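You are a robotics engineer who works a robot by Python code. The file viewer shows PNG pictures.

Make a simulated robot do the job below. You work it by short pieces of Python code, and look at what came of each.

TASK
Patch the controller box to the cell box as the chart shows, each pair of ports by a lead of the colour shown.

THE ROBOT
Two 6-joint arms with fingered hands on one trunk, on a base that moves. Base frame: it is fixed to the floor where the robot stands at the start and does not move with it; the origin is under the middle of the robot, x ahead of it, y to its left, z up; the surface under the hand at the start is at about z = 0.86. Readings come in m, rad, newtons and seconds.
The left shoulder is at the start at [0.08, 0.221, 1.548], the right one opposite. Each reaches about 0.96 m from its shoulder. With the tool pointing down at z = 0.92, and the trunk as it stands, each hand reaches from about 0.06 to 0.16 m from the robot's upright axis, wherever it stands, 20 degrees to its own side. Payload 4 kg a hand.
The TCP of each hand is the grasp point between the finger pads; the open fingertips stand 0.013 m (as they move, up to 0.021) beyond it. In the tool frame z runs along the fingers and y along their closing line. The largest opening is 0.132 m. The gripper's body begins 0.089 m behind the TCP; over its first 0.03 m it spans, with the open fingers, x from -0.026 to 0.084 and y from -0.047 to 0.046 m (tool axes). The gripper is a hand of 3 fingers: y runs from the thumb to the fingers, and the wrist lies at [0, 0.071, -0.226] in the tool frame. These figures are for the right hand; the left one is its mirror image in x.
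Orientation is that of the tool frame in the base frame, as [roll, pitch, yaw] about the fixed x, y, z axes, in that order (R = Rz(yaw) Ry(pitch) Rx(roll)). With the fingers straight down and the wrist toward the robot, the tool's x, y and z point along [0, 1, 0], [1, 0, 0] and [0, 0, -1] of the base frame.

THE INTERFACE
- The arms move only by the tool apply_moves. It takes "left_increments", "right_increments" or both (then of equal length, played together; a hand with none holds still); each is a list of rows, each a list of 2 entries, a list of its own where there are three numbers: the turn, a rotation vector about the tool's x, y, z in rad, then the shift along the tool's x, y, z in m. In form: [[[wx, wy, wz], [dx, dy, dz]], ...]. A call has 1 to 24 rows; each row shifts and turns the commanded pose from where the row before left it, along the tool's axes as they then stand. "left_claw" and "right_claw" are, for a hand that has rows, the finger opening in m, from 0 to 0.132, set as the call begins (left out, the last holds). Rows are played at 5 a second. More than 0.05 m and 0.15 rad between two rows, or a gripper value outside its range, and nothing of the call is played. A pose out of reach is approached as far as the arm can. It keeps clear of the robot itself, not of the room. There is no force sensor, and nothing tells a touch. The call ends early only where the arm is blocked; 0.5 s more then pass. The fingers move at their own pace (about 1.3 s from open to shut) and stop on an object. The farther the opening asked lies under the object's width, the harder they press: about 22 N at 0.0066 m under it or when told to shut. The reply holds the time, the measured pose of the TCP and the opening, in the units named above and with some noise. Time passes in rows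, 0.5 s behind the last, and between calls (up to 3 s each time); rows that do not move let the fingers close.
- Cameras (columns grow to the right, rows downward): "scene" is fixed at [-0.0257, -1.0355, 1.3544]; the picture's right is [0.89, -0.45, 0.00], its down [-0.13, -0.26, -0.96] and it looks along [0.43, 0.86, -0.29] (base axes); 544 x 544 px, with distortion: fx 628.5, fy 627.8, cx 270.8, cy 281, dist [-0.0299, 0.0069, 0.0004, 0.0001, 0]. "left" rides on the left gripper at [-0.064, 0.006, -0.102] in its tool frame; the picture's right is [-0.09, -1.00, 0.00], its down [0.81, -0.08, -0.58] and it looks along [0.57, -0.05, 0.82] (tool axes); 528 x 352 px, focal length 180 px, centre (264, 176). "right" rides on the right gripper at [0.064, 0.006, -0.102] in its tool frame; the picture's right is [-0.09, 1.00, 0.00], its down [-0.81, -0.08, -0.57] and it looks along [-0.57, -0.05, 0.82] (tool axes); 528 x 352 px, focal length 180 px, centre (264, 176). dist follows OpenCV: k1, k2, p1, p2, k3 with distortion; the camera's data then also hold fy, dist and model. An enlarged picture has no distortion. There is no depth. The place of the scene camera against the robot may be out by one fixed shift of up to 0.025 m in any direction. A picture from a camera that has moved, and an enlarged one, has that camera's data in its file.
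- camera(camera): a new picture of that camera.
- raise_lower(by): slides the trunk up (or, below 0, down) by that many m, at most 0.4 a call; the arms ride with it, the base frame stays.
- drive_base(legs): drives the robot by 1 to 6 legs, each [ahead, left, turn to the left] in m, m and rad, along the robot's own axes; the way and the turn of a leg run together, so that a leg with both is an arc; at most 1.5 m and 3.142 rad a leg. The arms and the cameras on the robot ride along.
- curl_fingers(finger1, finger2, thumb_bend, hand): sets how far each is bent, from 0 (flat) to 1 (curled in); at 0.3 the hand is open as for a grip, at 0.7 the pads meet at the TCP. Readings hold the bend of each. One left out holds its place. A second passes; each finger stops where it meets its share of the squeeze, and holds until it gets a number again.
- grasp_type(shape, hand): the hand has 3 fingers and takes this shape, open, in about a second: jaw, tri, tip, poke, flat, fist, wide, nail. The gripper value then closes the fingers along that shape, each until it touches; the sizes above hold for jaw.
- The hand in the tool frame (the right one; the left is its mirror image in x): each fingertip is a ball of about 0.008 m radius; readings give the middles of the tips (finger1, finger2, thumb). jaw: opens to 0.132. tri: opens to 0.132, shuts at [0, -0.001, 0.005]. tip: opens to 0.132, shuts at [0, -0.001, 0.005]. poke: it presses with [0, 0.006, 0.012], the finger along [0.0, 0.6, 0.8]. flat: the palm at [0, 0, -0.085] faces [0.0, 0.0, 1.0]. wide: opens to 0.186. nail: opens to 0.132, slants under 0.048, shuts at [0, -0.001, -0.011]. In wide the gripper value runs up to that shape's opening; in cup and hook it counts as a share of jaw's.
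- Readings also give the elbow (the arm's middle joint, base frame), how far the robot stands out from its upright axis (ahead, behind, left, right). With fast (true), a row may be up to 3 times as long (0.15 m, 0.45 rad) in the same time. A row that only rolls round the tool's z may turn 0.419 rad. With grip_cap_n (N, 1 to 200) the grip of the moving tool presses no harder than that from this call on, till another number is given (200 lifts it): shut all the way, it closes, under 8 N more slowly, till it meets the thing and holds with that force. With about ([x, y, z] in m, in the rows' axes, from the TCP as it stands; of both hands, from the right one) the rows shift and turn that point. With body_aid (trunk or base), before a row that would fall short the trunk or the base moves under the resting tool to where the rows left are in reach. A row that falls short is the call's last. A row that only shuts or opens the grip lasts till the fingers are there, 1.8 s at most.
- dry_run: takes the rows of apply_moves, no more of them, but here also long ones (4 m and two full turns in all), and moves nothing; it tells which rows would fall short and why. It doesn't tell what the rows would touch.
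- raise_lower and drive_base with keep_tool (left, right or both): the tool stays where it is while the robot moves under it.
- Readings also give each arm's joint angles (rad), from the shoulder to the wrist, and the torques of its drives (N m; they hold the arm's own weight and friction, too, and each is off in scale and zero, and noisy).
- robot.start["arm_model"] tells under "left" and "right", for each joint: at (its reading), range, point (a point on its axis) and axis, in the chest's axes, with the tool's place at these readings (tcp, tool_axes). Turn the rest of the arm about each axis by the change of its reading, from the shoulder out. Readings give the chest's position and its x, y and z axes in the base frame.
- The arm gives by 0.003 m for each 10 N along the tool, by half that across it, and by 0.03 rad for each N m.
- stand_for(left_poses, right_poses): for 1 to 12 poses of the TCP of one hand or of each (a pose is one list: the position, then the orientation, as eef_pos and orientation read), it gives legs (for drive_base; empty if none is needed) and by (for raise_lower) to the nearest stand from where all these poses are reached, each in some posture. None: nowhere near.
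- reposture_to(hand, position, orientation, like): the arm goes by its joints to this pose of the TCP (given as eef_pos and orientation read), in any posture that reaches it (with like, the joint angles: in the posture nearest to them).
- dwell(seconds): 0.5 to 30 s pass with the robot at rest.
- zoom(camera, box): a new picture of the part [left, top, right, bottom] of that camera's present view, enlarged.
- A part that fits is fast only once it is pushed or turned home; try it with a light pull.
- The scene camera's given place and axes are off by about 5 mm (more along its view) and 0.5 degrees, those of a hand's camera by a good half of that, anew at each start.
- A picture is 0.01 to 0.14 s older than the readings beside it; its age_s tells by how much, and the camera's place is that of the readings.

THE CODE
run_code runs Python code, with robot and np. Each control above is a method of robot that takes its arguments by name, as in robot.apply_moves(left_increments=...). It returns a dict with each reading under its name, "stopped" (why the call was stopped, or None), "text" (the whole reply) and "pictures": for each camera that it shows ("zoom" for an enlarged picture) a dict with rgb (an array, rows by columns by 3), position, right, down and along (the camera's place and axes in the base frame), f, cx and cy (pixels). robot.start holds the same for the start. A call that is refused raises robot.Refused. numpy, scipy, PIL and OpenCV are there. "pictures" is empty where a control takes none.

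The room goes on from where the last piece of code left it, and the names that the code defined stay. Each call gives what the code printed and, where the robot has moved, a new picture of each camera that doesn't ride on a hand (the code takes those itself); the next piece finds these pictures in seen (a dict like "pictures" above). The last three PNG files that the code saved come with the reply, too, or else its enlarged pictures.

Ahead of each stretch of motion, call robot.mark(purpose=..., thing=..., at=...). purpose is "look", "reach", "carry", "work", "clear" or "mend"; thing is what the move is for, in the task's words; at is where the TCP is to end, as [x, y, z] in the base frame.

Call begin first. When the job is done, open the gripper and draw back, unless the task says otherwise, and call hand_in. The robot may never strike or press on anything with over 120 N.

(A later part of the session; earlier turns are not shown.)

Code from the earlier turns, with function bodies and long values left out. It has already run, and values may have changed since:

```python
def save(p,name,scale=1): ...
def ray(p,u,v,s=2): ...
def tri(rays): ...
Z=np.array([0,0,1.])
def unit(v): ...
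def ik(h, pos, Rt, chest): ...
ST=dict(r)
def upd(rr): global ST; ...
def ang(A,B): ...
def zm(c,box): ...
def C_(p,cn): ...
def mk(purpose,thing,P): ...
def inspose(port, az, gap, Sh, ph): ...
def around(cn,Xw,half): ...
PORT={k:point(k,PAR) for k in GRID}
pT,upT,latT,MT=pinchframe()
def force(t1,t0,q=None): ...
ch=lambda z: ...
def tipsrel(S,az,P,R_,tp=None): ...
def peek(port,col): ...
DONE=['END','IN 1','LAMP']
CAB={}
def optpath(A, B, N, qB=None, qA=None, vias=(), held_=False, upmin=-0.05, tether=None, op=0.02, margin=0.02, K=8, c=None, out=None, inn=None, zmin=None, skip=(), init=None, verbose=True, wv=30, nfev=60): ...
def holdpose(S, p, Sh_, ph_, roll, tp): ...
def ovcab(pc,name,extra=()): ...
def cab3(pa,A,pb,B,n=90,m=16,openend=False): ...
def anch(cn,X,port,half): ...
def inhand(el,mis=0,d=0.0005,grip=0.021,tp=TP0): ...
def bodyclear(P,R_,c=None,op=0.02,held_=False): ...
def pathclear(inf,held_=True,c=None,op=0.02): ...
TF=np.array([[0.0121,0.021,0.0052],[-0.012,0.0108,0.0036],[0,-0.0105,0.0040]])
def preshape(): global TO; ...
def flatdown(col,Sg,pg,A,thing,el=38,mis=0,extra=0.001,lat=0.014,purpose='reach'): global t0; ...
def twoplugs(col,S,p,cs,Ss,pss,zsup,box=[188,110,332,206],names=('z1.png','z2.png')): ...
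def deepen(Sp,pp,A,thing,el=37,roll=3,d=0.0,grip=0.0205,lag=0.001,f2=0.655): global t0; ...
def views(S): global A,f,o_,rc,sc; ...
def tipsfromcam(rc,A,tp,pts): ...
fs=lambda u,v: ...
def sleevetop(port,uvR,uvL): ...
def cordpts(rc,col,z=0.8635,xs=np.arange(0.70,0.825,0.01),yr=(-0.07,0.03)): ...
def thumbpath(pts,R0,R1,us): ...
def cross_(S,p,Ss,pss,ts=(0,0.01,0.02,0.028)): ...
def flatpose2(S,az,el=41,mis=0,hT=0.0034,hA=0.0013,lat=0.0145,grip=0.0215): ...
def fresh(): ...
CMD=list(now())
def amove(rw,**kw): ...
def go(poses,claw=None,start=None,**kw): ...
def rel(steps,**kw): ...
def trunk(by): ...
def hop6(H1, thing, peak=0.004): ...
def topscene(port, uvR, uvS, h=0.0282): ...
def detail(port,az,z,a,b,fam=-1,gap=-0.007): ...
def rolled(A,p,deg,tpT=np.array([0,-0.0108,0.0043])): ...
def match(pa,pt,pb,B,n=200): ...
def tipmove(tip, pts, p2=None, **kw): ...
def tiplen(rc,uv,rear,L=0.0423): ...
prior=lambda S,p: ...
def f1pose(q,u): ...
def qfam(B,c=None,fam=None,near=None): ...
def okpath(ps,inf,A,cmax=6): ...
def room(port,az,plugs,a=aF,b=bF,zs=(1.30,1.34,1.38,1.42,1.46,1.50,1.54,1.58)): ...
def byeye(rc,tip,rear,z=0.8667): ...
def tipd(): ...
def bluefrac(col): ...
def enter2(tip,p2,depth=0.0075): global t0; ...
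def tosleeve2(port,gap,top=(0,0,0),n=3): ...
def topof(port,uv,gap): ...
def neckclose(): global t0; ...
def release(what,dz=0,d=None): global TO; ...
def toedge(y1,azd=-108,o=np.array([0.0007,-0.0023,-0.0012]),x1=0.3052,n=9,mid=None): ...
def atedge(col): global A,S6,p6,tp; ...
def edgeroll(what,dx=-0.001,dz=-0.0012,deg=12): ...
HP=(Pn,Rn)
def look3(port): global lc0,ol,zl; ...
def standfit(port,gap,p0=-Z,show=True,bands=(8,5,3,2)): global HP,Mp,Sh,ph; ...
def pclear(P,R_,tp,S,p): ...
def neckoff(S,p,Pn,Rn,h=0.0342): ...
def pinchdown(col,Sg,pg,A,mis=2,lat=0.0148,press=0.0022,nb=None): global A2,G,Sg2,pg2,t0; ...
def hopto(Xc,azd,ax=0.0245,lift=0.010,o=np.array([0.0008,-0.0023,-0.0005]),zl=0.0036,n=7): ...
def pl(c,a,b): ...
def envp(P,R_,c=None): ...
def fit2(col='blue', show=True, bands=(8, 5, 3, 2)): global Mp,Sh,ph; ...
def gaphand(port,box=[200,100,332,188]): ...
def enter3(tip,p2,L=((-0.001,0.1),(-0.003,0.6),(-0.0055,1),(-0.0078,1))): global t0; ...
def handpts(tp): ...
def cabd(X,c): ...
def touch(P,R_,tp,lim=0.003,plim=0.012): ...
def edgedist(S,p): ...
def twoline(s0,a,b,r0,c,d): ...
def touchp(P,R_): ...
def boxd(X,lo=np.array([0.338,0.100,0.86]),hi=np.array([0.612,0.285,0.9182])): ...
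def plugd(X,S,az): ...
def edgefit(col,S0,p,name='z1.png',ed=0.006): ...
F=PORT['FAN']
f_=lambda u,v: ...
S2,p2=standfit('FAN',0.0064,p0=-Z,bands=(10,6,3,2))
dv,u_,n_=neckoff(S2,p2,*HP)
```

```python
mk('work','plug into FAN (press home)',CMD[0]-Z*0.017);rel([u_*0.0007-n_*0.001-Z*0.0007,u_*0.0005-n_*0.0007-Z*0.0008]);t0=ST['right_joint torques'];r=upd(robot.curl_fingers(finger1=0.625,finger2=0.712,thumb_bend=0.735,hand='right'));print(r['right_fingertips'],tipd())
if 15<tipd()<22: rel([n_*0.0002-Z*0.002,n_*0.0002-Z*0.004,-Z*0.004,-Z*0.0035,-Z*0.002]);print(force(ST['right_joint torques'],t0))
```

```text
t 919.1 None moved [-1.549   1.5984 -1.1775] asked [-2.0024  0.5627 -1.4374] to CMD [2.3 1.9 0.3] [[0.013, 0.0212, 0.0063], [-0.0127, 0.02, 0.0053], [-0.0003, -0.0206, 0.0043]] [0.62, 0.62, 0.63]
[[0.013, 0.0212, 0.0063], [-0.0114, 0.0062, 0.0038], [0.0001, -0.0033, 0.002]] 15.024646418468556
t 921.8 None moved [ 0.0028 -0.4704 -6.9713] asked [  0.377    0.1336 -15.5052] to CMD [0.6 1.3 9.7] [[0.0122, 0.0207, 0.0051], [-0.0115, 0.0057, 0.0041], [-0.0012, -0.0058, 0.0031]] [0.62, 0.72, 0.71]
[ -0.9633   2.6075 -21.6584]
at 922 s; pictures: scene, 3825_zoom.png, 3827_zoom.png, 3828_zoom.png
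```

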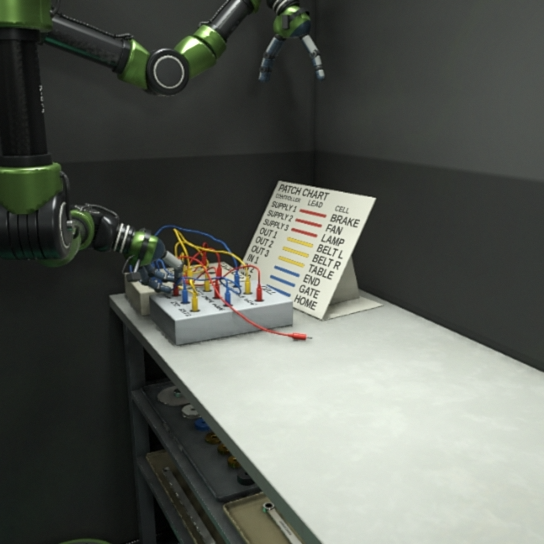

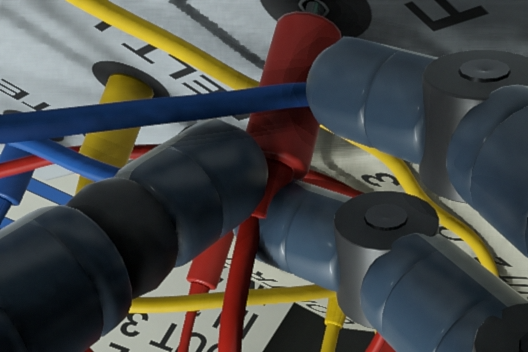

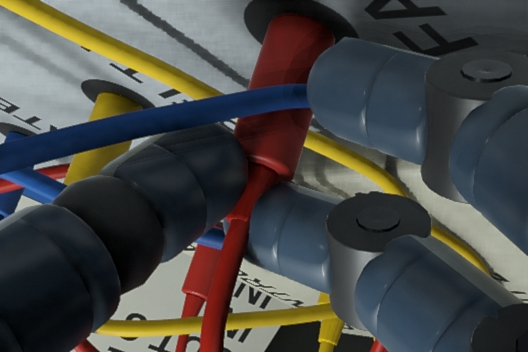

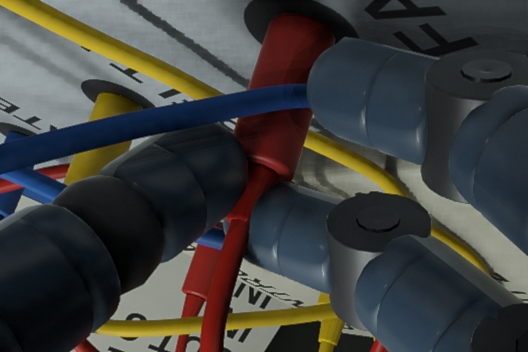

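```python
g=peek('FAN','red')
```

```text
gap by scene [-0.3, -0.3, -0.1] ring 0.83
at 922 s; pictures: z1.png, z2.png
```

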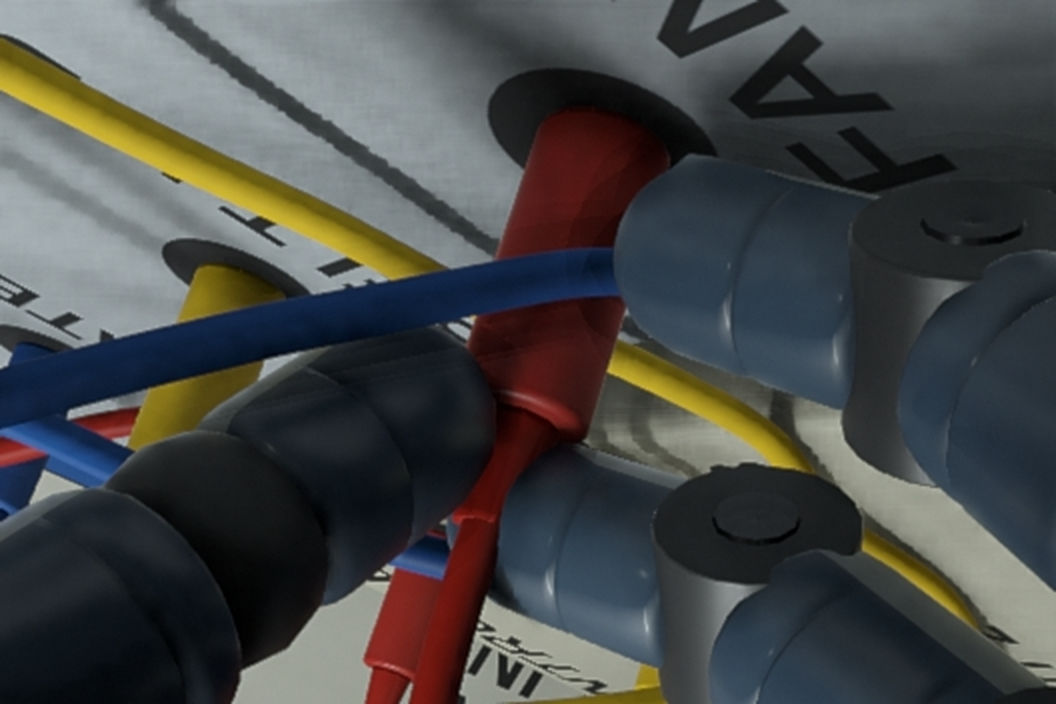

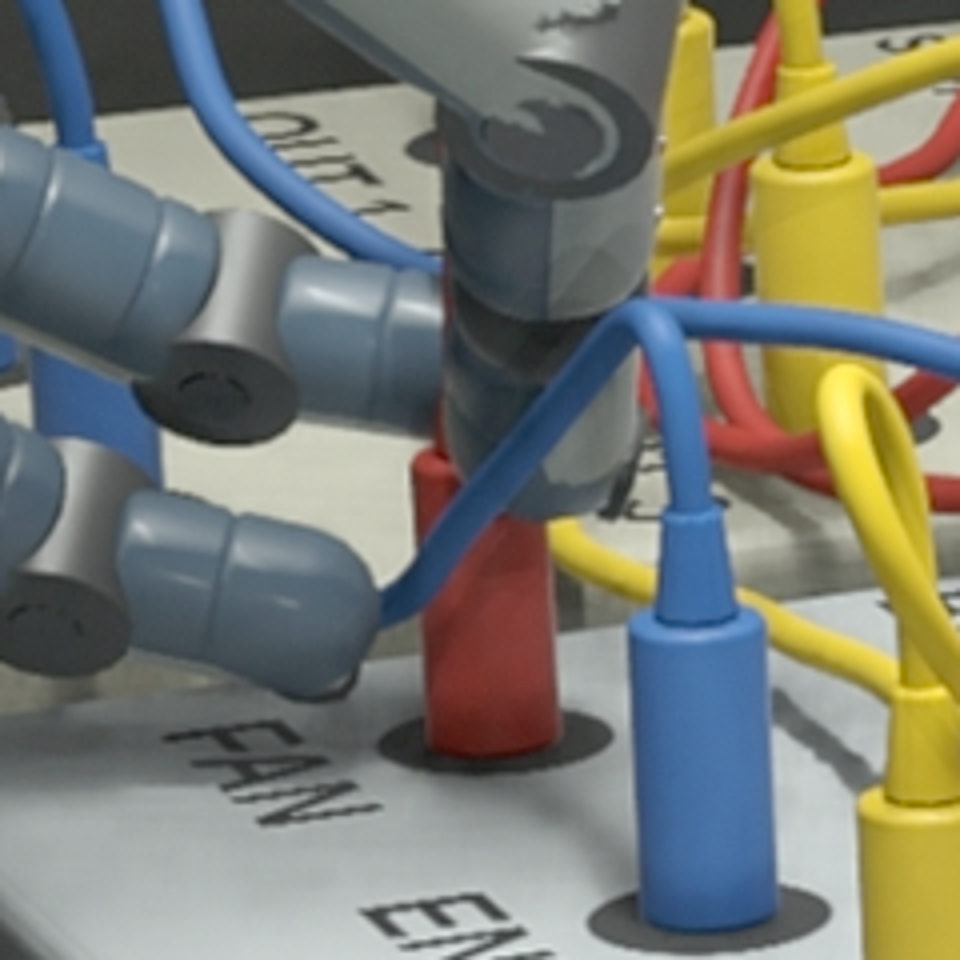

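```python
mk('work','plug in FAN (light pull)',CMD[0]+Z*0.015);rel([Z*0.005,Z*0.005,Z*0.0035,Z*0.002]);print(force(ST['right_joint torques'],t0),tipd())
```

```text
t 923.3 None moved [ 1.8531 -0.3122  5.2049] asked [ 0.   0.  15.5] to CMD [ 2.4  1.  -0.6] [[0.0116, 0.0218, 0.0054], [-0.0123, 0.0081, 0.0052], [-0.0003, -0.0046, 0.0012]] [0.61, 0.7, 0.76]
[-0.8786  0.9963  1.5867] 17.924564150907546
at 923 s; pictures: scene, 3835_zoom.png, 3837_zoom.png, 3838_zoom.png
```

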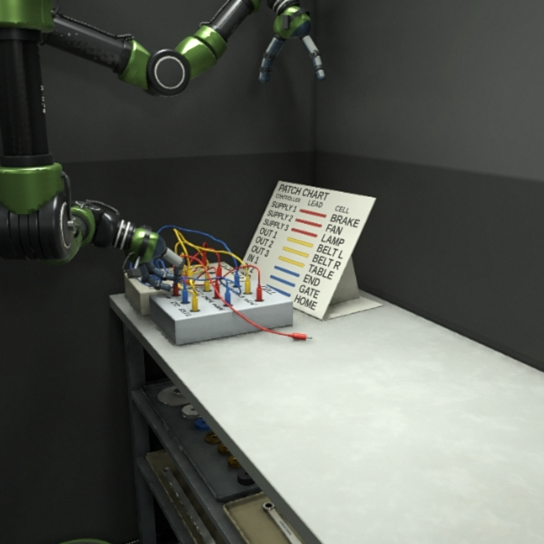

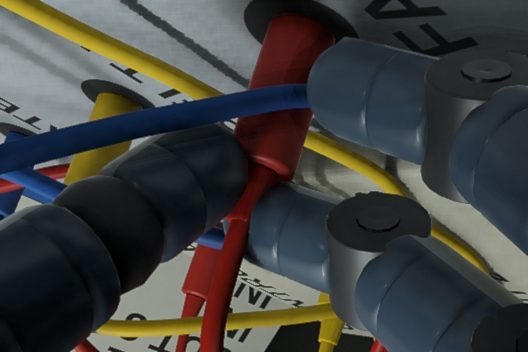

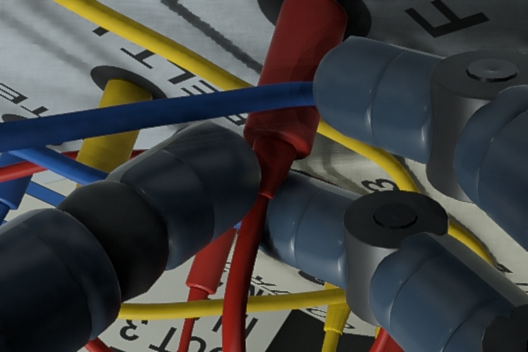

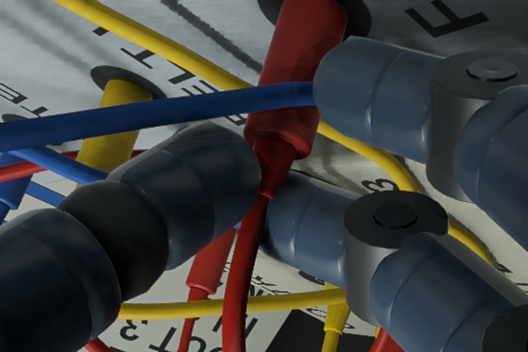

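```python
g=peek('FAN','red');zz=around('scene',np.array([0.56,0.0,0.88]),60);scn=C_(zz,'scene');save(zz,'z3.png',2)
```

```text
gap by scene [-0.0, -0.0, 0.1] ring 0.82
at 923 s; pictures: z1.png, z2.png, z3.png
```

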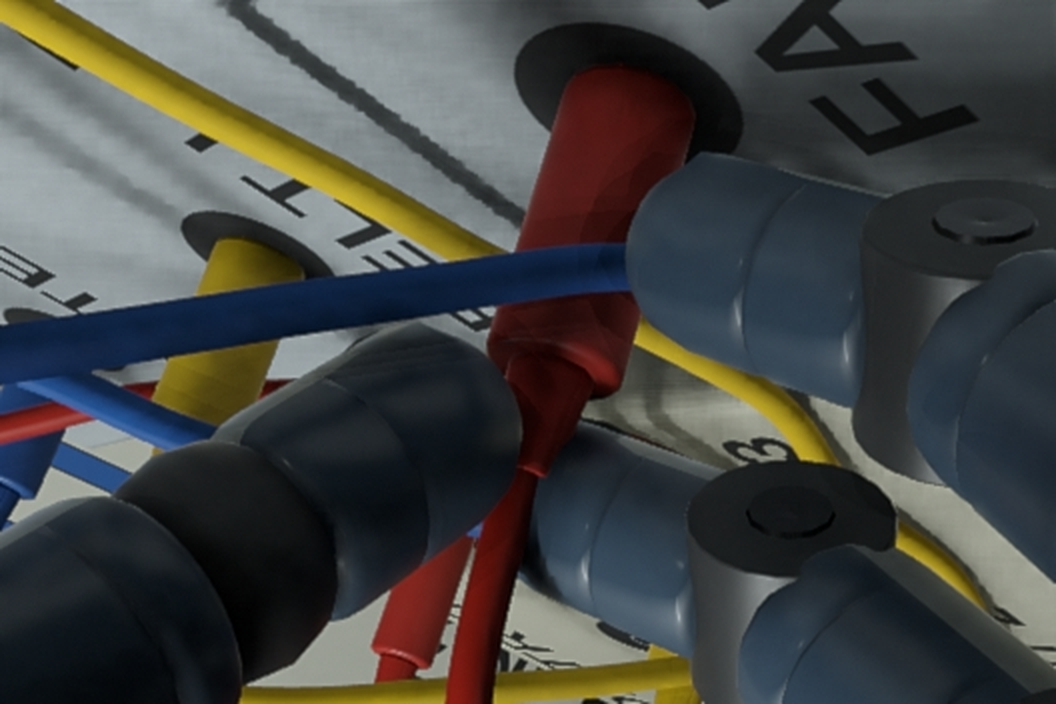

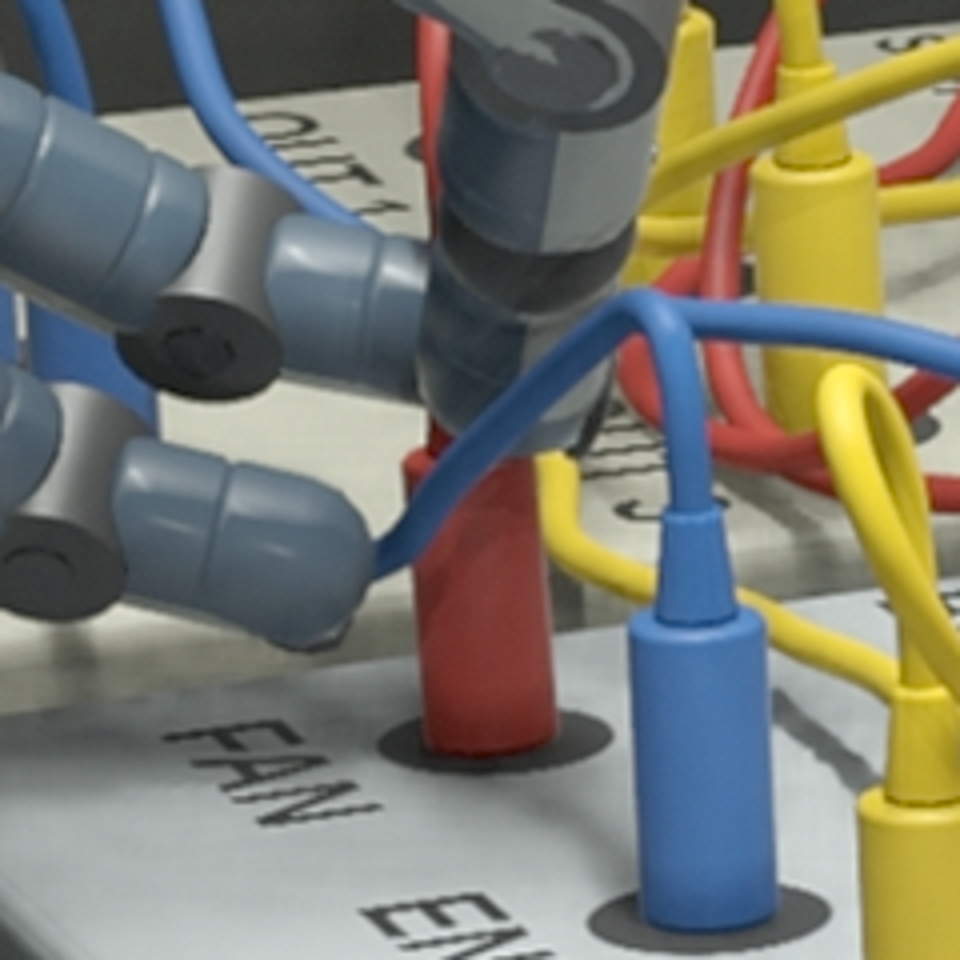

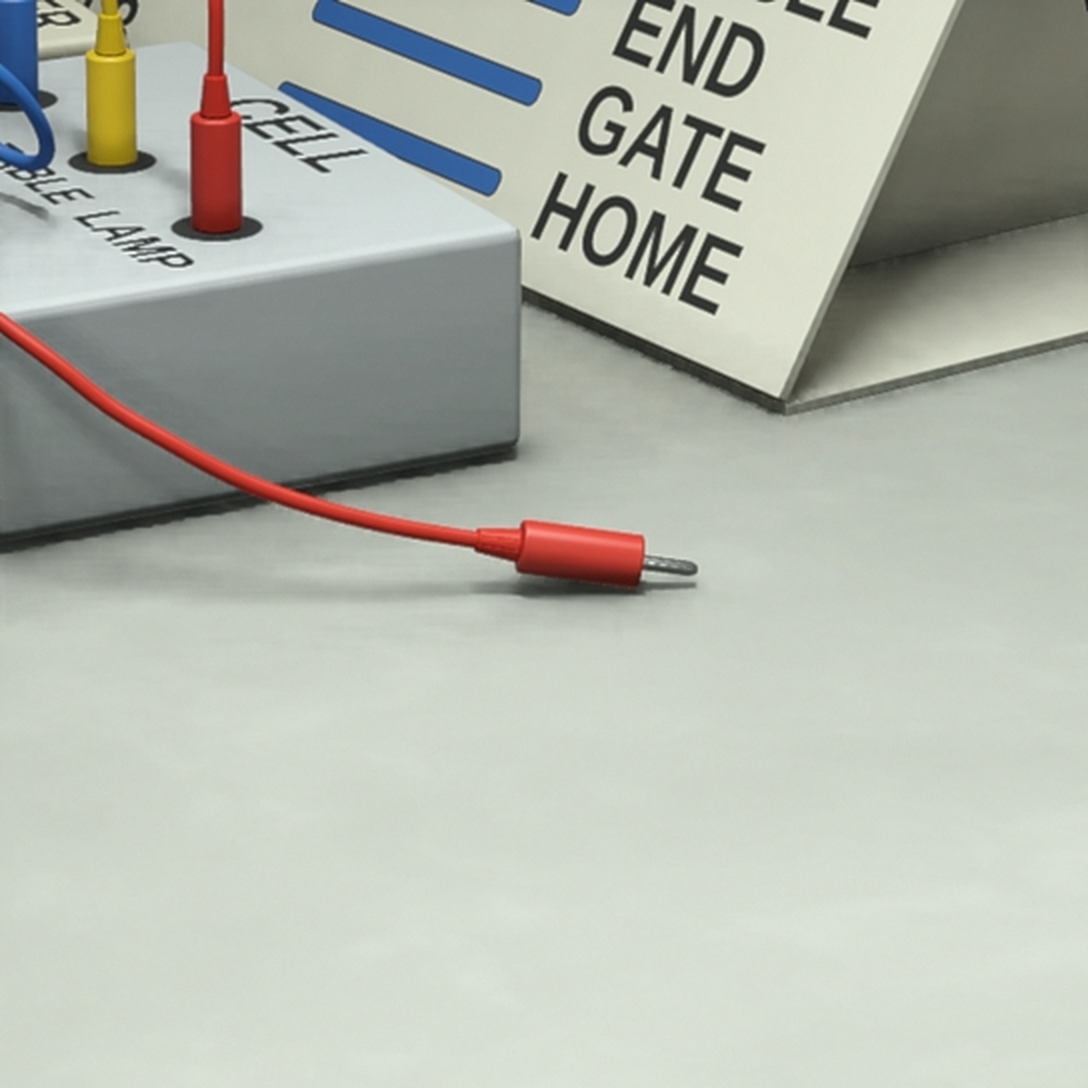

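```python
DONE.append('FAN')
sct=anch('scene',np.array([0.50,0.12,0.93]),'LAMP',85);save(sct,'z2.png',2);lct=anch('left',np.array([0.50,0.10,0.92]),'LAMP',95);save(lct,'z3.png',2)
zl=around('left',np.array([0.58,0.0,0.867]),44);lc=C_(zl,'left');lc['position']=lct['position'];save(zl,'z1.png',2);print(np.array(lct['position'])-C_(zl,'left')['position'],np.array(sct['position'])-scn['position'])
```

```text
scene ring 0.85
left ring 0.93
[-0.0004  0.0004 -0.    ] [ 0.0002 -0.0002 -0.0002]
at 923 s; pictures: z2.png, z3.png, z1.png
```

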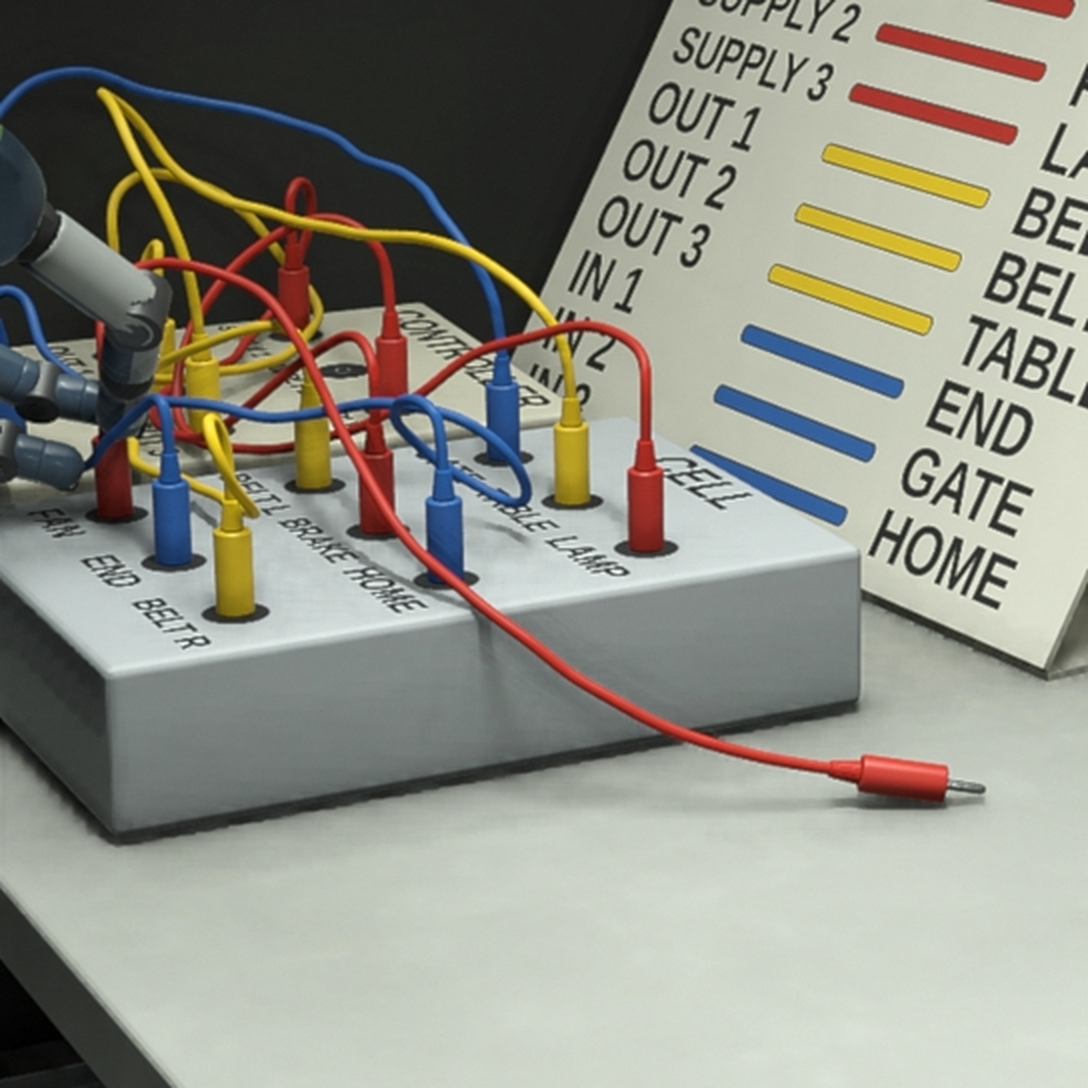

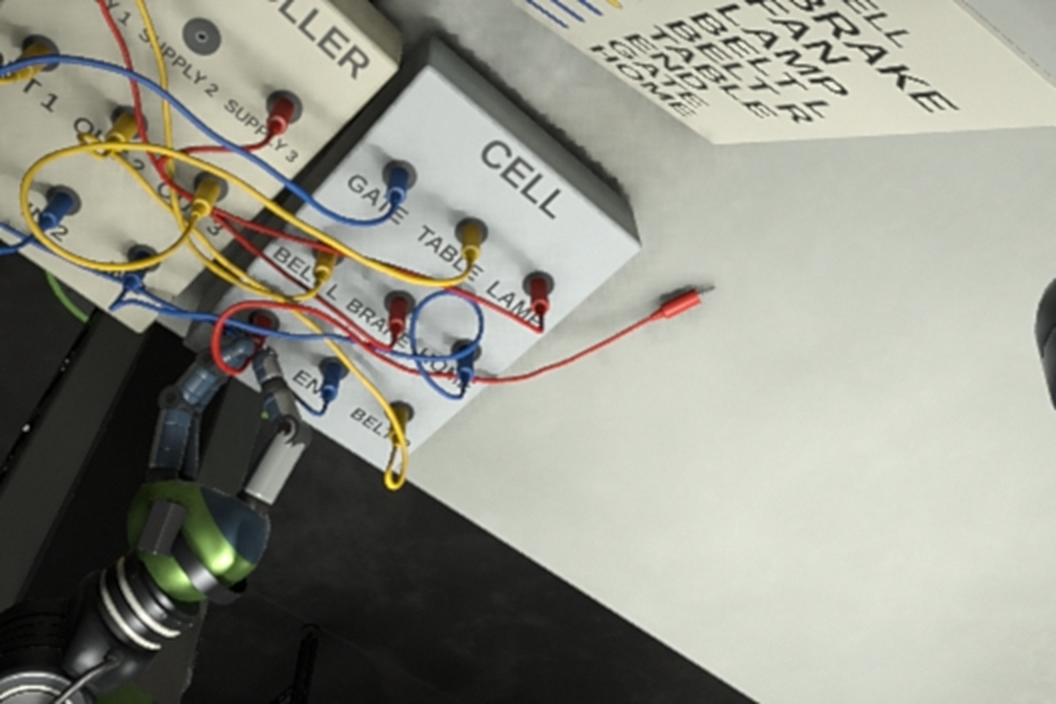

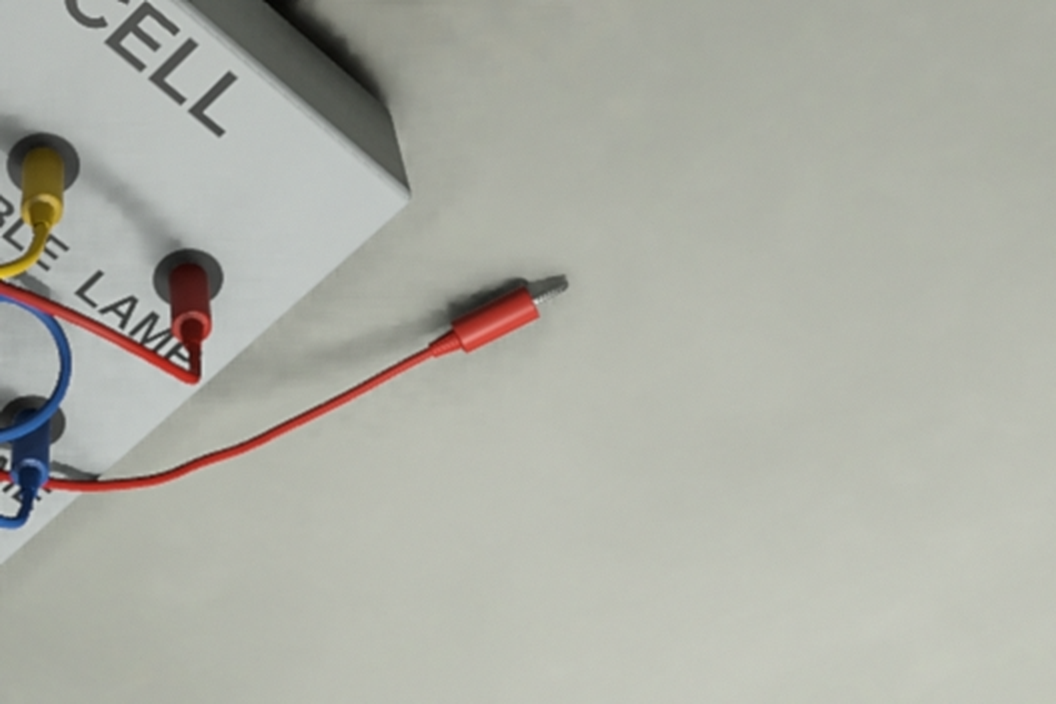

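```python
tw,e1=tri([ray(scn,697,569),ray(lc,568,285)]);nw,e2=tri([ray(scn,478,540),ray(lc,432,350)]);pF=unit(tw-nw);print(tw,nw,e1,e2,np.linalg.norm(tw-nw),'az %.1f tilt %.1f'%(np.degrees(np.arctan2(pF[1],pF[0])),np.degrees(np.arcsin(pF[2]))))
pw=twoline(scn,(697,569),(478,540),lc,(568,285),(432,350))
cr=cab3(sct,[(103,400),(102,340),(110,290),(140,266),(185,263),(235,278),(275,305),(300,350),(330,410),(365,470),(400,535),(450,582),(510,628),(570,675),(640,718),(720,745),(800,764),(828,769)],lct,[(250,358),(240,372),(225,372),(216,350),(222,318),(245,304),(285,306),(325,318),(360,340),(400,366),(450,378),(500,380),(530,376),(570,358),(615,337),(652,317)],n=130,m=26);print(np.round(cr,3).tolist())
SF=tw-pF*0.0141;azF=np.arctan2(pF[1],pF[0])
```

```text
[0.6055 0.0089 0.8627] [0.5592 0.0288 0.8711] [np.float64(0.00035299026493167384), np.float64(0.0003529902649318417)] [np.float64(0.00030574645617269524), np.float64(0.00030574645617263284)] 0.05106161509001445 az -23.3 tilt -9.5
az -23.3 tilt -9.5
miss 0.7 mm, length 0.422
[[0.393, 0.254, 0.962], [0.396, 0.258, 0.978], [0.401, 0.267, 0.991], [0.412, 0.28, 0.995], [0.426, 0.288, 0.996], [0.443, 0.288, 0.993], [0.454, 0.277, 0.989], [0.459, 0.262, 0.983], [0.461, 0.247, 0.977], [0.46, 0.231, 0.971], [0.458, 0.215, 0.966], [0.456, 0.199, 0.962], [0.454, 0.182, 0.958], [0.453, 0.167, 0.953], [0.454, 0.152, 0.945], [0.455, 0.137, 0.937], [0.459, 0.122, 0.93], [0.464, 0.108, 0.923], [0.471, 0.094, 0.916], [0.479, 0.081, 0.909], [0.489, 0.07, 0.9], [0.5, 0.061, 0.892], [0.513, 0.052, 0.885], [0.526, 0.044, 0.88], [0.541, 0.037, 0.876], [0.556, 0.03, 0.871]]
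at 923 s; pictures: none, as the robot has not moved
```

```python
SF[2]=0.8606+0.006;CAB['r0']=cr;TO=np.array([[0.012,0.021,0.005],[-0.012,0.021,0.0055],[0,-0.0107,0.0043]])
def tiltpose(S,p,el=36,roll=2,lat=0.0152,grip=0.0222,d=0.0,mis=0):
    a,b=inhand(el,mis,d=d,grip=grip,tp=TF);P,R_=holdpose(S,p,a,b,roll,TF);left=unit(np.cross(Z,p));t=P+R_@TF[2]-S
    return P+left*(lat-t@left),R_
for el in(32,36,40):
  for roll in(2,8):
    G=tiltpose(SF,pF,el,roll);L,Lr,nm=handpts(TO);X=G[0]+L@G[1].T
    print(el,roll,'box %.0f'%((boxd(X)-Lr).min()*1e3),touch(*G,TO,0.006),np.round((G[0]+TO@G[1].T)[:,2]-0.8606,4),[(z,)+tuple(bodyclear(*G,c=ch(z))) for z in(1.54,1.44)])
aS,bS=inhand(36,0,d=0,grip=0.022,tp=TF);U=PORT['SUPPLY 2']
for k,c in CAB.items():
    c=np.array(c);d=np.linalg.norm((c-U)[:,:2],axis=1)
    if d.min()<0.06: print(k,np.round((c[d<0.07]-U)*1e3).astype(int).tolist())
for az in(-135,-120,-105,-60,-45,-30,-15,0,15):
    print(az,room('SUPPLY 2',az,list(DONE),aS,bS),touch(*inspose('SUPPLY 2',az,-0.007,aS,bS),TF))
```

```text
32 2 box 4 {} [0.0283 0.0119 0.0102] [(1.54, [-0.21, -0.06, 0.0, 1.4, 0.47, -0.67, 1.14], 1.1, {'table': 1, 'cell': -2, 'plugs': 18, 'cables': 5}), (1.44, [-0.21, -0.11, 0.0, 1.74, 0.35, -0.95, 1.3], 0.82, {'table': 1, 'cell': -2, 'plugs': 18, 'cables': 5})]
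32 8 box 7 {} [0.0273 0.0098 0.0115] [(1.54, [-0.17, -0.07, 0.0, 1.39, 0.65, -0.62, 1.01], 1.08, {'table': 2, 'cell': 1, 'plugs': 23, 'cables': 8}), (1.44, [-0.17, -0.13, 0.0, 1.75, 0.47, -0.88, 1.25], 0.82, {'table': 2, 'cell': 1, 'plugs': 22, 'cables': 8})]
36 2 box 6 {} [0.0271 0.0116 0.0102] [(1.54, [-0.18, -0.04, 0.0, 1.4, 0.49, -0.76, 1.15], 1.12, {'table': 1, 'cell': 0, 'plugs': 20, 'cables': 14}), (1.44, [-0.18, -0.08, 0.0, 1.75, 0.39, -1.03, 1.32], 0.82, {'table': 1, 'cell': 0, 'plugs': 20, 'cables': 14})]
36 8 box 9 {} [0.026  0.0095 0.0116] [(1.54, [-0.15, -0.06, 0.0, 1.4, 0.65, -0.72, 1.04], 1.09, {'table': 2, 'cell': 4, 'plugs': 25, 'cables': 14}), (1.44, [-0.15, -0.11, 0.0, 1.75, 0.51, -0.97, 1.26], 0.82, {'table': 2, 'cell': 4, 'plugs': 25, 'cables': 14})]
40 2 box 7 {} [0.0257 0.0112 0.0102] [(1.54, [-0.16, -0.01, 0.0, 1.41, 0.51, -0.85, 1.17], 1.14, {'table': 1, 'cell': 2, 'plugs': 24, 'cables': 14}), (1.44, [-0.16, -0.05, 0.0, 1.74, 0.42, -1.12, 1.33], 0.83, {'table': 1, 'cell': 2, 'plugs': 24, 'cables': 14})]
40 8 box 10 {} [0.0247 0.0091 0.0116] [(1.54, [-0.12, -0.04, 0.0, 1.41, 0.66, -0.81, 1.07], 1.12, {'table': 2, 'cell': 8, 'plugs': 30, 'cables': 14}), (1.44, [-0.12, -0.08, 0.0, 1.75, 0.54, -1.05, 1.28], 0.82, {'table': 2, 'cell': 8, 'plugs': 29, 'cables': 14})]
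red8 [[-3, -60, 42], [-5, -57, 56], [-9, -48, 67], [-17, -37, 72], [-29, -28, 69], [-40, -23, 61], [-51, -22, 51], [-61, -26, 41]]
yel6 [[-62, -18, 34], [-53, -11, 28], [-44, -3, 24], [-34, 4, 19], [-25, 12, 15], [-15, 20, 12], [-13, 35, 9], [-2, 48, 19], [5, 61, 32]]
r4 [[-64, 2, 7], [-53, 13, 6], [-42, 22, 4], [-31, 33, 3], [-11, 58, 6], [3, 60, 47]]
b2 [[-22, 52, 96], [-9, 37, 94], [-1, 19, 92], [2, -1, 90], [1, -21, 91], [1, -41, 91], [2, -61, 91]]
y2 [[-22, -54, 71], [-27, -38, 70], [-33, -22, 71], [-42, -7, 73], [-50, 7, 77], [-60, 19, 86]]
-135 (np.float64(0.4332726697457238), 1.3, 0.7, -1.8, 'OUT 2', 6, 139, 102) {'red8': {'f1.2': 0, 'f1.3': 0}, 'yel6': {'f1.0': -3, 'f1.1': -10, 'f1.2': -7, 'f1.3': 0, 'cam': 2}, 'b2': {'t.2': -11}, 'y2': {'palm': -5}, 'r0': {'cam': 2}, 'OUT 2': ('f1.2', 5)}
-120 (np.float64(0.4710794397383088), 1.3, 0.74, -2.0, 'OUT 3', 14, 136, 106) {'red8': {'f1.2': -8, 'f1.3': -5, 'f2.2': 1, 'f2.3': 1}, 'yel6': {'f1.1': 0, 'f1.2': -1, 'f1.3': 0, 'f2.1': 3}, 'b2': {'t.2': -2}}
-105 (np.float64(0.46893984703216035), 1.3, 0.62, -2.4, 'OUT 3', 13, 135, 110) {'red8': {'f2.2': -10, 'f2.3': -5}, 'b2': {'cam': -5}, 'y2': {'cam': -17}}
-60 (np.float64(0.34971254180229017), 1.42, 0.33, 2.7, 'SUPPLY 3', -10, 99, 103) {'red8': {'f1.2': -8, 'f1.3': -3, 'f2.2': 0, 'f2.3': -2}, 'b2': {'f1.3': 2, 'f2.3': -4}, 'y2': {'f2.2': 3, 'f2.3': -5}, 'SUPPLY 3': ('f1.2', -12)}
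-45 (np.float64(0.39089946983209567), 1.3, 0.31, 2.7, 'SUPPLY 3', -1, 80, 96) {'red8': {'f2.2': -11, 'f2.3': -9}, 'b2': {'f2.3': -3}, 'SUPPLY 3': ('f1.2', -2)}
-30 (np.float64(0.4522357036559674), 1.3, 0.52, 2.5, 'SUPPLY 3', 10, 67, 90) {'red8': {'f2.2': 2}, 'SUPPLY 3': ('f2.2', 5)}
-15 (np.float64(0.4762787601540279), 1.3, 0.38, 2.2, 'SUPPLY 3', 15, 61, 85) {}
0 None {}
15 None {}
at 923 s; pictures: none, as the robot has not moved
```

```python
print(np.round(CAB['b3'][11:],3).tolist())
for az in(-28,-20):
    for z in(1.54,1.48,1.42,1.36):
        print(az,z,[(round(float(x[1]),2),np.round(x[0],2).tolist()) for g in(-0.007,0.1) for x in ik('right',*inspose('SUPPLY 2',az,g,aS,bS),ch(z)) if x[0][5]<0])
R_=CMD[1];print(R_[:,2]);tj=np.array([[0.012,0.021,0.005],[-0.012,0.021,0.005],[0,-0.0107,0.0043]])
for d_ in(unit(-R_[:,2]+[0,0,0.1]),unit(-R_[:,2]+[0,0,0.6])):
    print(d_,[touch(CMD[0]+d_*s,R_,tj,plim=0.004) for s in(0,0.01,0.02,0.04,0.06)])
ovcab(lct,'z3.png')
```

```text
[[0.421, 0.22, 0.965], [0.43, 0.21, 0.969], [0.439, 0.2, 0.973], [0.448, 0.191, 0.976], [0.458, 0.181, 0.978], [0.468, 0.171, 0.978], [0.479, 0.163, 0.976], [0.49, 0.158, 0.968], [0.498, 0.16, 0.958], [0.503, 0.168, 0.948], [0.501, 0.181, 0.943], [0.493, 0.19, 0.947], [0.482, 0.193, 0.955], [0.473, 0.188, 0.964], [0.467, 0.178, 0.972], [0.464, 0.165, 0.976], [0.465, 0.151, 0.976], [0.468, 0.139, 0.971], [0.47, 0.133, 0.958]]
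-28 1.54 [(0.36, [-0.48, 0.91, 0.0, 0.4, 1.18, -1.31, 1.98])]
-28 1.48 [(0.59, [-0.48, 0.81, 0.0, 0.77, 1.13, -1.42, 2.24])]
-28 1.42 [(0.49, [-0.48, 0.86, 0.0, 0.53, 1.16, -1.34, 2.06]), (0.51, [-0.48, 0.8, 0.0, 0.95, 1.11, -1.5, 2.4])]
-28 1.36 [(0.57, [-0.48, 0.8, 0.0, 0.82, 1.12, -1.44, 2.28]), (0.45, [-0.48, 0.84, 0.0, 1.07, 1.11, -1.56, 2.53])]
-20 1.54 []
-20 1.48 [(0.43, [-0.49, 0.97, 0.0, 0.47, 1.14, -1.48, 2.05])]
-20 1.42 [(0.44, [-0.49, 0.91, 0.0, 0.75, 1.13, -1.57, 2.26])]
-20 1.36 [(0.51, [-0.49, 0.94, 0.0, 0.55, 1.14, -1.5, 2.11]), (0.37, [-0.49, 0.93, 0.0, 0.89, 1.14, -1.64, 2.4])]
[ 0.6339  0.1977 -0.7477]
[-0.5887 -0.1836  0.7872] [{'blue1': {'f2.0': -7, 'f2.1': -11}, 'b3': {'f2.0': -1, 't.0': -6}, 'FAN': ('t.0', 1)}, {'blue1': {'f2.0': -7, 'f2.1': -1, 't.0': 2, 't.1': 2}, 'b3': {'t.0': 1}}, {'blue1': {'f2.0': -3, 't.0': -2}}, {}, {}]
[-0.4219 -0.1316  0.897 ] [{'blue1': {'f2.0': -7, 'f2.1': -11}, 'b3': {'f2.0': -1, 't.0': -6}, 'FAN': ('t.0', 1)}, {'blue1': {'f2.0': -5, 'f2.1': -1}, 'b3': {'t.0': 0}}, {'blue1': {'f1.0': 2, 'f2.0': 0, 't.0': 2}}, {}, {}]
at 923 s; pictures: z3.png
```

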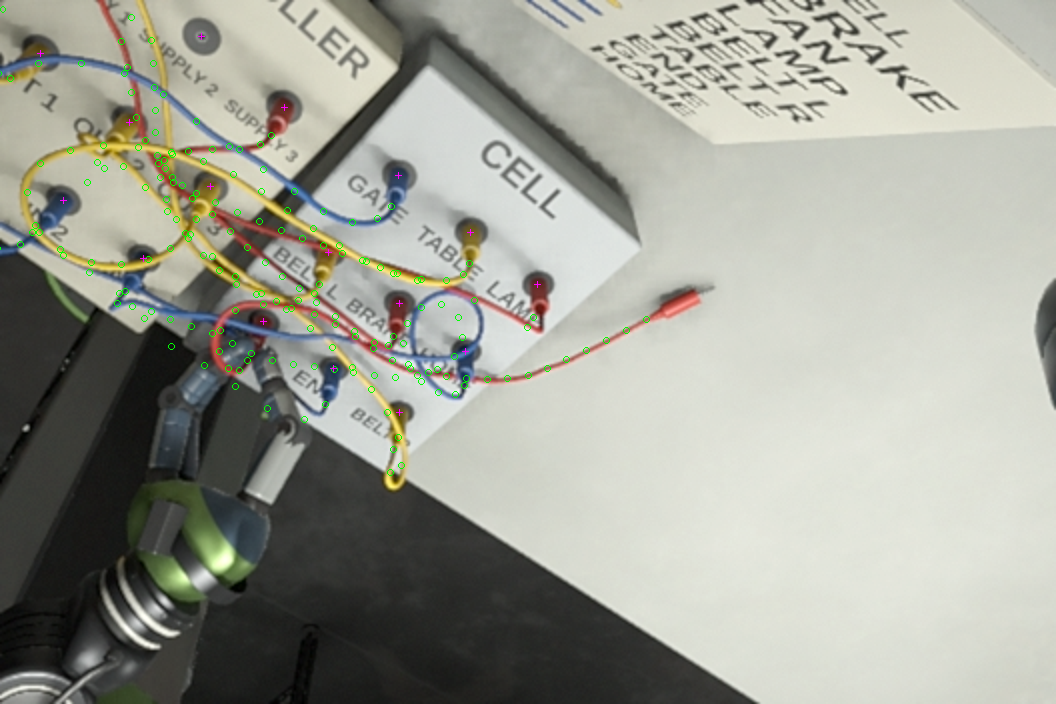

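```python
save(around('left',np.array([0.455,0.18,0.96]),44),'z1.png',2)
G=tiltpose(SF,pF,38,6,mis=0);print(np.round(G[0]+TF@G[1].T-[0,0,0.8606],4),tipsrel(SF,azF,*G,tp=TF).tolist(),bodyclear(*G,c=ch(1.38)))
for az in(-24,):
    for g in(-0.007,0.05,0.12): print(g,bodyclear(*inspose('SUPPLY 2',az,g,aS,bS),c=ch(1.38),held_=False))
d_=unit(-CMD[1][:,2]+[0,0,0.25]);A=(CMD[0]+d_*0.041,CMD[1]);dz=1.38-1.54;B=(G[0]+Z*(0.022-dz)+[0,-0.003,0],G[1]);qB=qfam(B,fam=1);print(qB,np.degrees(ang(A[1],B[1])))
ps,inf=optpath(A,B,18,wlim=0.24,qlim=0.3,qB=qB,out=(d_,0.02),inn=((0.4,0,-1),0.01),margin=0.05);print(np.round([p+R_@MT for p,R_ in ps][::2],3).tolist());pathclear(inf,False);print(np.round(inf['Q'][::3],2))
print([bodyclear(B[0]+Z*k,B[1],c=ch(1.54+k))[2] for k in(-0.04,-0.08,-0.12,-0.16)])
```

```text
[[0.5876 0.008  0.0256]
 [0.5689 0.015  0.0085]
 [0.5788 0.0369 0.011 ]] [[2.2, -7.9, 19.6], [22.1, -8.8, 2.5], [21.7, 15.2, 5.0]] ([-0.15, -0.07, 0.0, 1.91, 0.44, -1.19, 1.37], 0.65, {'table': 2, 'cell': 4, 'plugs': 25, 'cables': 14})
-0.007 ([-0.49, 0.88, 0.0, 0.61, 1.14, -1.44, 2.13], 0.57, {'ctrl': 4, 'plugs': 3, 'cables': 11})
0.05 ([-0.49, 0.85, 0.0, 0.83, 1.13, -1.52, 2.31], 0.48, {'plugs': 26, 'cables': -3})
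0.12 ([-0.49, 0.88, 0.0, 0.98, 1.12, -1.6, 2.47], 0.41, {})
[-0.1361 -0.0641  0.      1.9721  0.4379 -1.2556  1.3963] 142.17544233413247
{'cost': 0.83, 'pen': {'len': 0.06, 'rot': 0.42, 'q': 0.11, 'acc': 0.1, 'qacc': 0.13}, 'clear': {'plugs': 0.027, 'cables': 0.02}, 'wmax': 0.24, 'vmax': 0.027}
[[0.372, 0.245, 1.0], [0.369, 0.234, 1.022], [0.387, 0.211, 1.041], [0.417, 0.179, 1.057], [0.454, 0.142, 1.067], [0.491, 0.103, 1.072], [0.526, 0.067, 1.071], [0.553, 0.038, 1.067], [0.57, 0.023, 1.055]]
plugs [10, 17, 27, 30, 31, 34, 41, 50, 51, 56, 57, 61, 67, 77, 84, 88, 93, 96, 96]
cables [7, 11, 20, 29, 34, 41, 51, 58, 59, 65, 70, 76, 83, 93, 96, 99, 99, 99, 99]
[[-1.23 -0.19  0.    1.79 -1.23 -1.55 -0.98]
 [-1.19 -0.26  0.    1.97 -1.01 -1.64 -0.65]
 [-1.01 -0.3   0.    2.1  -0.72 -1.68 -0.21]
 [-0.75 -0.28  0.    2.14 -0.41 -1.63  0.24]
 [-0.49 -0.21  0.    2.12 -0.09 -1.53  0.67]
 [-0.27 -0.12  0.    2.05  0.2  -1.38  1.08]
 [-0.14 -0.06  0.    1.97  0.44 -1.26  1.4 ]]
[{}, {}, {'cell': 39, 'plugs': 31}, {'table': 24, 'cell': 21, 'plugs': 28, 'cables': 21}]
at 923 s; pictures: z1.png
```

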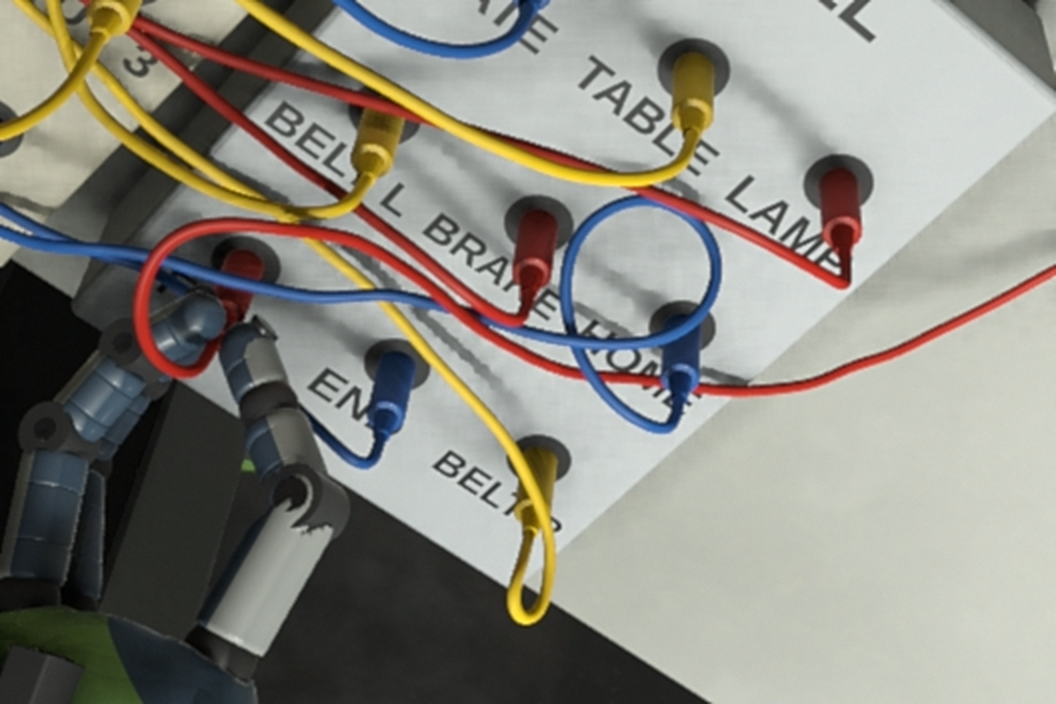

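```python
release('plug in FAN',0,d=d_);A=tuple(CMD)
ps,inf=optpath(A,B,18,wlim=0.24,qlim=0.3,qB=qB,out=(d_,0.02),inn=((0.4,0,-1),0.01),margin=0.055);print(np.round([p+R_@MT for p,R_ in ps][::2],3).tolist());pathclear(inf,False);ok=okpath(ps,inf,A,10)
save(zm('right',[110,40,420,246]),'z1.png',2);save(around('scene',F+[0.0,0,0.05],55),'z2.png',2)
```

```text
[[0.0116, 0.0218, 0.0054], [-0.012, 0.0213, 0.0048], [0.0002, -0.011, 0.0051]]
t 925.5 None moved [-22.9882  -4.9938  33.4967] asked [-23.7551  -4.5891  34.1311] to CMD [ 1.1  1.4 -0.6] [[0.0116, 0.0218, 0.0054], [-0.012, 0.0213, 0.0048], [-0.0002, -0.011, 0.0038]] [0.61, 0.62, 0.69]
{'cost': 0.84, 'pen': {'len': 0.06, 'rot': 0.42, 'q': 0.11, 'acc': 0.11, 'qacc': 0.13}, 'clear': {'plugs': 0.029, 'cables': 0.021}, 'wmax': 0.24, 'vmax': 0.027}
[[0.37, 0.247, 0.999], [0.367, 0.237, 1.022], [0.385, 0.214, 1.043], [0.415, 0.181, 1.061], [0.452, 0.144, 1.072], [0.49, 0.104, 1.076], [0.525, 0.067, 1.074], [0.553, 0.038, 1.068], [0.57, 0.023, 1.055]]
plugs [13, 19, 29, 32, 33, 36, 43, 54, 55, 60, 62, 65, 70, 79, 85, 89, 94, 96, 96]
cables [7, 11, 21, 29, 35, 42, 52, 61, 63, 69, 74, 80, 86, 95, 98, 99, 99, 99, 99]
right 18 rows; far: [] min margin 0.34 max step 0.15 end q [-0.14 -0.06  0.    1.97  0.44 -1.25  1.4 ]
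right clear {'table': (0.114, 0, 0), 'back': (0.309, 17, 0), 'left': (0.222, 0, 10), 'cell': (0.054, 0, 0), 'ctrl': (0.071, 0, 0), 'chart': (0.176, 17, 2)}
every row is in reach
at 925 s; pictures: scene, z1.png, z2.png
```

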